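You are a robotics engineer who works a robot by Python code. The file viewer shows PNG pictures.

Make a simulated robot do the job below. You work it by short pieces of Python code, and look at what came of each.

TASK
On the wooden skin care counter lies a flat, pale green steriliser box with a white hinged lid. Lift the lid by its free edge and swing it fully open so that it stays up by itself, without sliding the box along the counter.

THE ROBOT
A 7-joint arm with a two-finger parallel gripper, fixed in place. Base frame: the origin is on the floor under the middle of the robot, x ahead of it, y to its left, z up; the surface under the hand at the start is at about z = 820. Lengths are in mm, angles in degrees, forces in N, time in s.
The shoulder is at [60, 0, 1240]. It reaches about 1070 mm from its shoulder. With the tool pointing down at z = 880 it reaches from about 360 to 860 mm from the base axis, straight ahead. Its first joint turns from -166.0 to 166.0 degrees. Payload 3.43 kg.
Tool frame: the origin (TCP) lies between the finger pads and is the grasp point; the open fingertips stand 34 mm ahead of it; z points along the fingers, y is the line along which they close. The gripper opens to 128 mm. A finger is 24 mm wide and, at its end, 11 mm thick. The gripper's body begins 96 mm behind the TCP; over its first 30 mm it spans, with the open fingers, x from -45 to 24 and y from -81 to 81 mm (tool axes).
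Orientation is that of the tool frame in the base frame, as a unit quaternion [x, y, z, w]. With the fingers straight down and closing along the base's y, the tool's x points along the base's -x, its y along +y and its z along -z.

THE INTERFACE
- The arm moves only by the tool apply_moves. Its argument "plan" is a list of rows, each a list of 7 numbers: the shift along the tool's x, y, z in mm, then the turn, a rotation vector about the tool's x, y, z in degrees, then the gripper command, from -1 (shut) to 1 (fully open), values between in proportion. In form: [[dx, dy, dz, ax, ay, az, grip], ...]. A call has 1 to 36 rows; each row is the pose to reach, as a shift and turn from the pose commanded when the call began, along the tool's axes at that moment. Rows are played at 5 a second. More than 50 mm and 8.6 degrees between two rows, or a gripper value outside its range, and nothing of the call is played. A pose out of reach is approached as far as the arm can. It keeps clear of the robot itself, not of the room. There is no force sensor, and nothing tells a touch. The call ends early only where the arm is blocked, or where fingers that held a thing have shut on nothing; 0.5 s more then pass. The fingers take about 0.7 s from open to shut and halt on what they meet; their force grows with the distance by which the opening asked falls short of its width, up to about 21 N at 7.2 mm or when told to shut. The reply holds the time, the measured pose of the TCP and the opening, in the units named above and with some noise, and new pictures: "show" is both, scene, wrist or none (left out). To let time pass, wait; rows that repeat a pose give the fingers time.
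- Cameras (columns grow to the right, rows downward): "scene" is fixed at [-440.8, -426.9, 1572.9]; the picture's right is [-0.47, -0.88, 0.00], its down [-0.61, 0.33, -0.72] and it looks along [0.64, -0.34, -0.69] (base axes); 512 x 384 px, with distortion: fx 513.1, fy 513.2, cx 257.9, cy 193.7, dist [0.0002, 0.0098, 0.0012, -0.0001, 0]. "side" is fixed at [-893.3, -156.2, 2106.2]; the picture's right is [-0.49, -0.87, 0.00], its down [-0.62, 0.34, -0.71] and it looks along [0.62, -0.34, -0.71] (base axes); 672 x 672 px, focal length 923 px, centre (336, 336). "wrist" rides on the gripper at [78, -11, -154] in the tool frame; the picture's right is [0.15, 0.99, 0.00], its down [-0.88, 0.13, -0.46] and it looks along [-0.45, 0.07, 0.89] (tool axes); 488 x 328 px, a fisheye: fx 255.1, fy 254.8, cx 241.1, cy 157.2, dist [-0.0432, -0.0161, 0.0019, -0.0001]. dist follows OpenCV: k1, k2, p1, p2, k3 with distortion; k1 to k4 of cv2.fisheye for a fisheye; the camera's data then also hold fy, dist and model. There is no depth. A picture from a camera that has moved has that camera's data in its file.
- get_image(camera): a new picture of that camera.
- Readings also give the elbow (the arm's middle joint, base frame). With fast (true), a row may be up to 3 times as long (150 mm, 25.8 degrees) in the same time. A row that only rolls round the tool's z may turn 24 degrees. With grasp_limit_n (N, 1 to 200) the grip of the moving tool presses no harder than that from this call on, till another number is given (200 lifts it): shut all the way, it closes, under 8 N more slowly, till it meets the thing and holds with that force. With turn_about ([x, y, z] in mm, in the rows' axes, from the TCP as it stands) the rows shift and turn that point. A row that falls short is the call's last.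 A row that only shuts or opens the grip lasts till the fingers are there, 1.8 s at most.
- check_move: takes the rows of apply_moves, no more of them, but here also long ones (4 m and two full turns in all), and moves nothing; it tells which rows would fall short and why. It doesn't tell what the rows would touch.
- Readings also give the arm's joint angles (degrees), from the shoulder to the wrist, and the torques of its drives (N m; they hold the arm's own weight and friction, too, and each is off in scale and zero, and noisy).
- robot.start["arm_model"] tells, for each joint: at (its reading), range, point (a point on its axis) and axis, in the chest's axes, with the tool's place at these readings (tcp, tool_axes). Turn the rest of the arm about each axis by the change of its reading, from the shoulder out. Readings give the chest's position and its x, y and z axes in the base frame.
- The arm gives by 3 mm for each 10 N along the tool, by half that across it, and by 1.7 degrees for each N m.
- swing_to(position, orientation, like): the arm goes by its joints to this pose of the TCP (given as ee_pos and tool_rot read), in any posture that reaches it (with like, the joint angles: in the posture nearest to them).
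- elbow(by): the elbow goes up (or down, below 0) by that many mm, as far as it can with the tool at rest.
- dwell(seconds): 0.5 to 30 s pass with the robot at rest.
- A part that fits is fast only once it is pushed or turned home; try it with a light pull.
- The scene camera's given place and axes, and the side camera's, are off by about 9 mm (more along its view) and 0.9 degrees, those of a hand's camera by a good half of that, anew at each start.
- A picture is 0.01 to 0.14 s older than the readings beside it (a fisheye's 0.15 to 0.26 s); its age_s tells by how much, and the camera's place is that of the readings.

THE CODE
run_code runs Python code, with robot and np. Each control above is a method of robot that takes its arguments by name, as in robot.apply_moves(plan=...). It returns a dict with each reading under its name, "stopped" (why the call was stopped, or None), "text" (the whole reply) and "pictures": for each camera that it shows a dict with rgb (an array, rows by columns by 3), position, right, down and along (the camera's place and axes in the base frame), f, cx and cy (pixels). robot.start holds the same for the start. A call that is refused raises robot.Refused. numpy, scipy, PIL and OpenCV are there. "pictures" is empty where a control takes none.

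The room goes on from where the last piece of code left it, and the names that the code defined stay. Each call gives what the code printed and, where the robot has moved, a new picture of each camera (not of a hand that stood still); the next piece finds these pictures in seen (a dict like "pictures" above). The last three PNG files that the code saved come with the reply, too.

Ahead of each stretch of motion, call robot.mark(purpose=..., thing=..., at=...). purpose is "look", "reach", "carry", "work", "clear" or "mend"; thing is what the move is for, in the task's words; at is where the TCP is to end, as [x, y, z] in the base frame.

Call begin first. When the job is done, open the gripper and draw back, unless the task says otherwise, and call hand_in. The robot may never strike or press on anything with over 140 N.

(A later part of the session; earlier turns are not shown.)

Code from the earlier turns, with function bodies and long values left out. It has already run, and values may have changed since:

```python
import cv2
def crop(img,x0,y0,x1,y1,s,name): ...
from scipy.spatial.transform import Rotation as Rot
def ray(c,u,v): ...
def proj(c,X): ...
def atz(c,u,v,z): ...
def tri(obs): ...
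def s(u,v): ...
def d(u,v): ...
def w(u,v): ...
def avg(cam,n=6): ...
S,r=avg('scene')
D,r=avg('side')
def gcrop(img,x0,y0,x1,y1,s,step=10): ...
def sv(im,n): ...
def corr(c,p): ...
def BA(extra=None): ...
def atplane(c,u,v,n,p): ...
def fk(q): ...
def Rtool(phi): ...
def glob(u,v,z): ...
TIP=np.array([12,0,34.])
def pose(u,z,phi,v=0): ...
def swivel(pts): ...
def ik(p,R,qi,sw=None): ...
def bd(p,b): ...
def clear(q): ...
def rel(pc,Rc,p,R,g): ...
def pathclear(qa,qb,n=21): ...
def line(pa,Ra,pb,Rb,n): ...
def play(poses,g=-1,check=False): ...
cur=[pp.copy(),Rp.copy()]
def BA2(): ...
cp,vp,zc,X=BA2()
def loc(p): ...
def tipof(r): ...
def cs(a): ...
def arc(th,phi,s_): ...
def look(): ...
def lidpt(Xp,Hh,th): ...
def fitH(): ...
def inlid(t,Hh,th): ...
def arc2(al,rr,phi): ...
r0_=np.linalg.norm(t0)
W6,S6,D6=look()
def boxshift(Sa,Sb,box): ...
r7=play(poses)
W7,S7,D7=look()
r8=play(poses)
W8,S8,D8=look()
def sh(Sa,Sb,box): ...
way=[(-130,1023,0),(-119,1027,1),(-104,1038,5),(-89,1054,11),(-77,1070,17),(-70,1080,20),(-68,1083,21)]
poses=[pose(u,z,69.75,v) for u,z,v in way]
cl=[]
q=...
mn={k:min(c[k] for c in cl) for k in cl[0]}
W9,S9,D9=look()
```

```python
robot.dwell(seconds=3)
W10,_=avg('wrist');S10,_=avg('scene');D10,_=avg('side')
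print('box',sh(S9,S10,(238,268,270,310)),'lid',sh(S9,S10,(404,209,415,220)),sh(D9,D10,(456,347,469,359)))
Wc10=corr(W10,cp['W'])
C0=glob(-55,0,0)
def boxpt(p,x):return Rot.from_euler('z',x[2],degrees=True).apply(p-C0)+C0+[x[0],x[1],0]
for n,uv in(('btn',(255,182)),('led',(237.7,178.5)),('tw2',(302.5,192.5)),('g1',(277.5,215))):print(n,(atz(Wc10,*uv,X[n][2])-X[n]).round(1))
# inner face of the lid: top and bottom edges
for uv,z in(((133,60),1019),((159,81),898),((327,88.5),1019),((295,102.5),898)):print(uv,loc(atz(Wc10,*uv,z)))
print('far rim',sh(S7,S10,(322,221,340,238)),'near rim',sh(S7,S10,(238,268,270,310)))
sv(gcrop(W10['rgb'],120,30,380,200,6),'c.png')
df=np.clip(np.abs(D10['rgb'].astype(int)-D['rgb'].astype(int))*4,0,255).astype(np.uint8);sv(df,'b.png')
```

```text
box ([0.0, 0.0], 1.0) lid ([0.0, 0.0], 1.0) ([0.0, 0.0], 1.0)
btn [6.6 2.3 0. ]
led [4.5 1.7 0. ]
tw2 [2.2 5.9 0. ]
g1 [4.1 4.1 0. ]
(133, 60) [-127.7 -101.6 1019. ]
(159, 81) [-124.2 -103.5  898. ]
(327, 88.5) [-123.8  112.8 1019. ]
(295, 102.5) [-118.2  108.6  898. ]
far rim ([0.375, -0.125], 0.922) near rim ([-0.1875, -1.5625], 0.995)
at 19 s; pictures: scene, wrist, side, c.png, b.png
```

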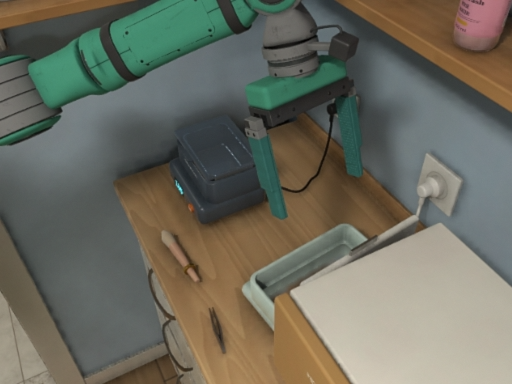

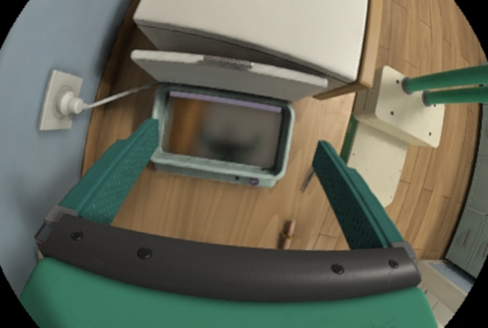

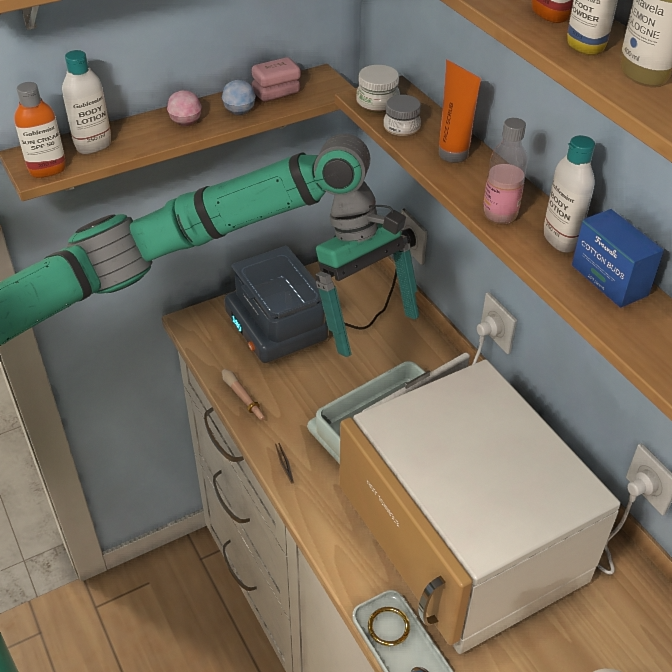

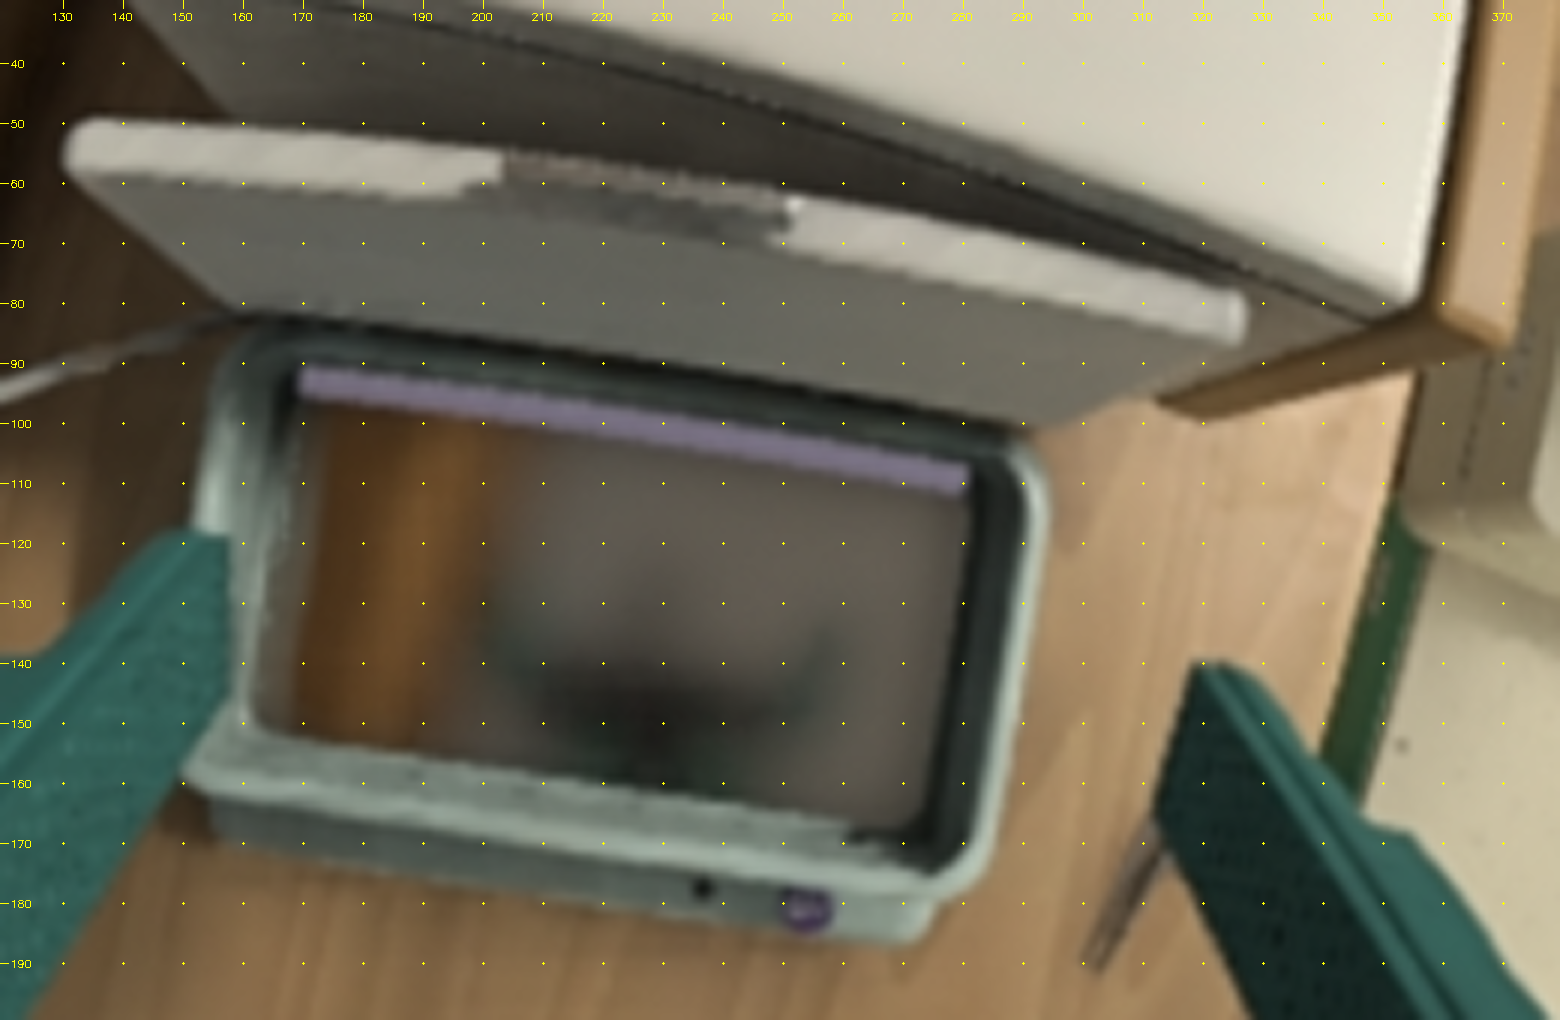

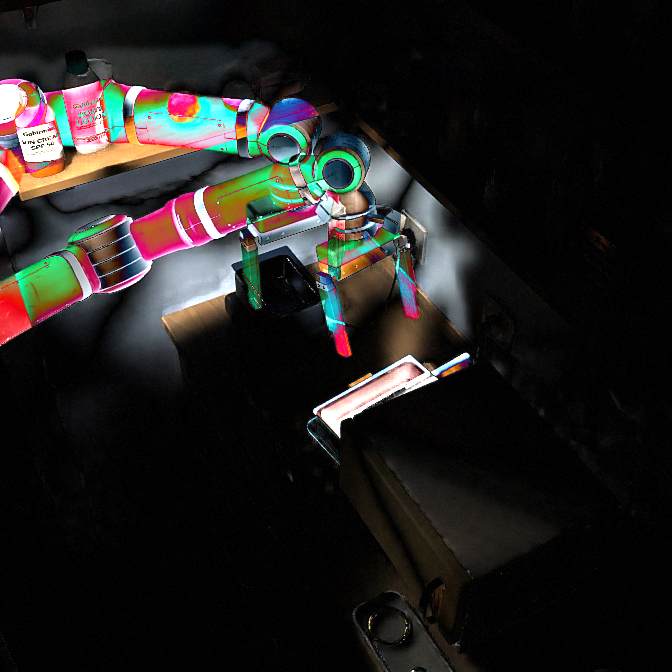

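Request:
hand_in()

```text
Handed in.
```

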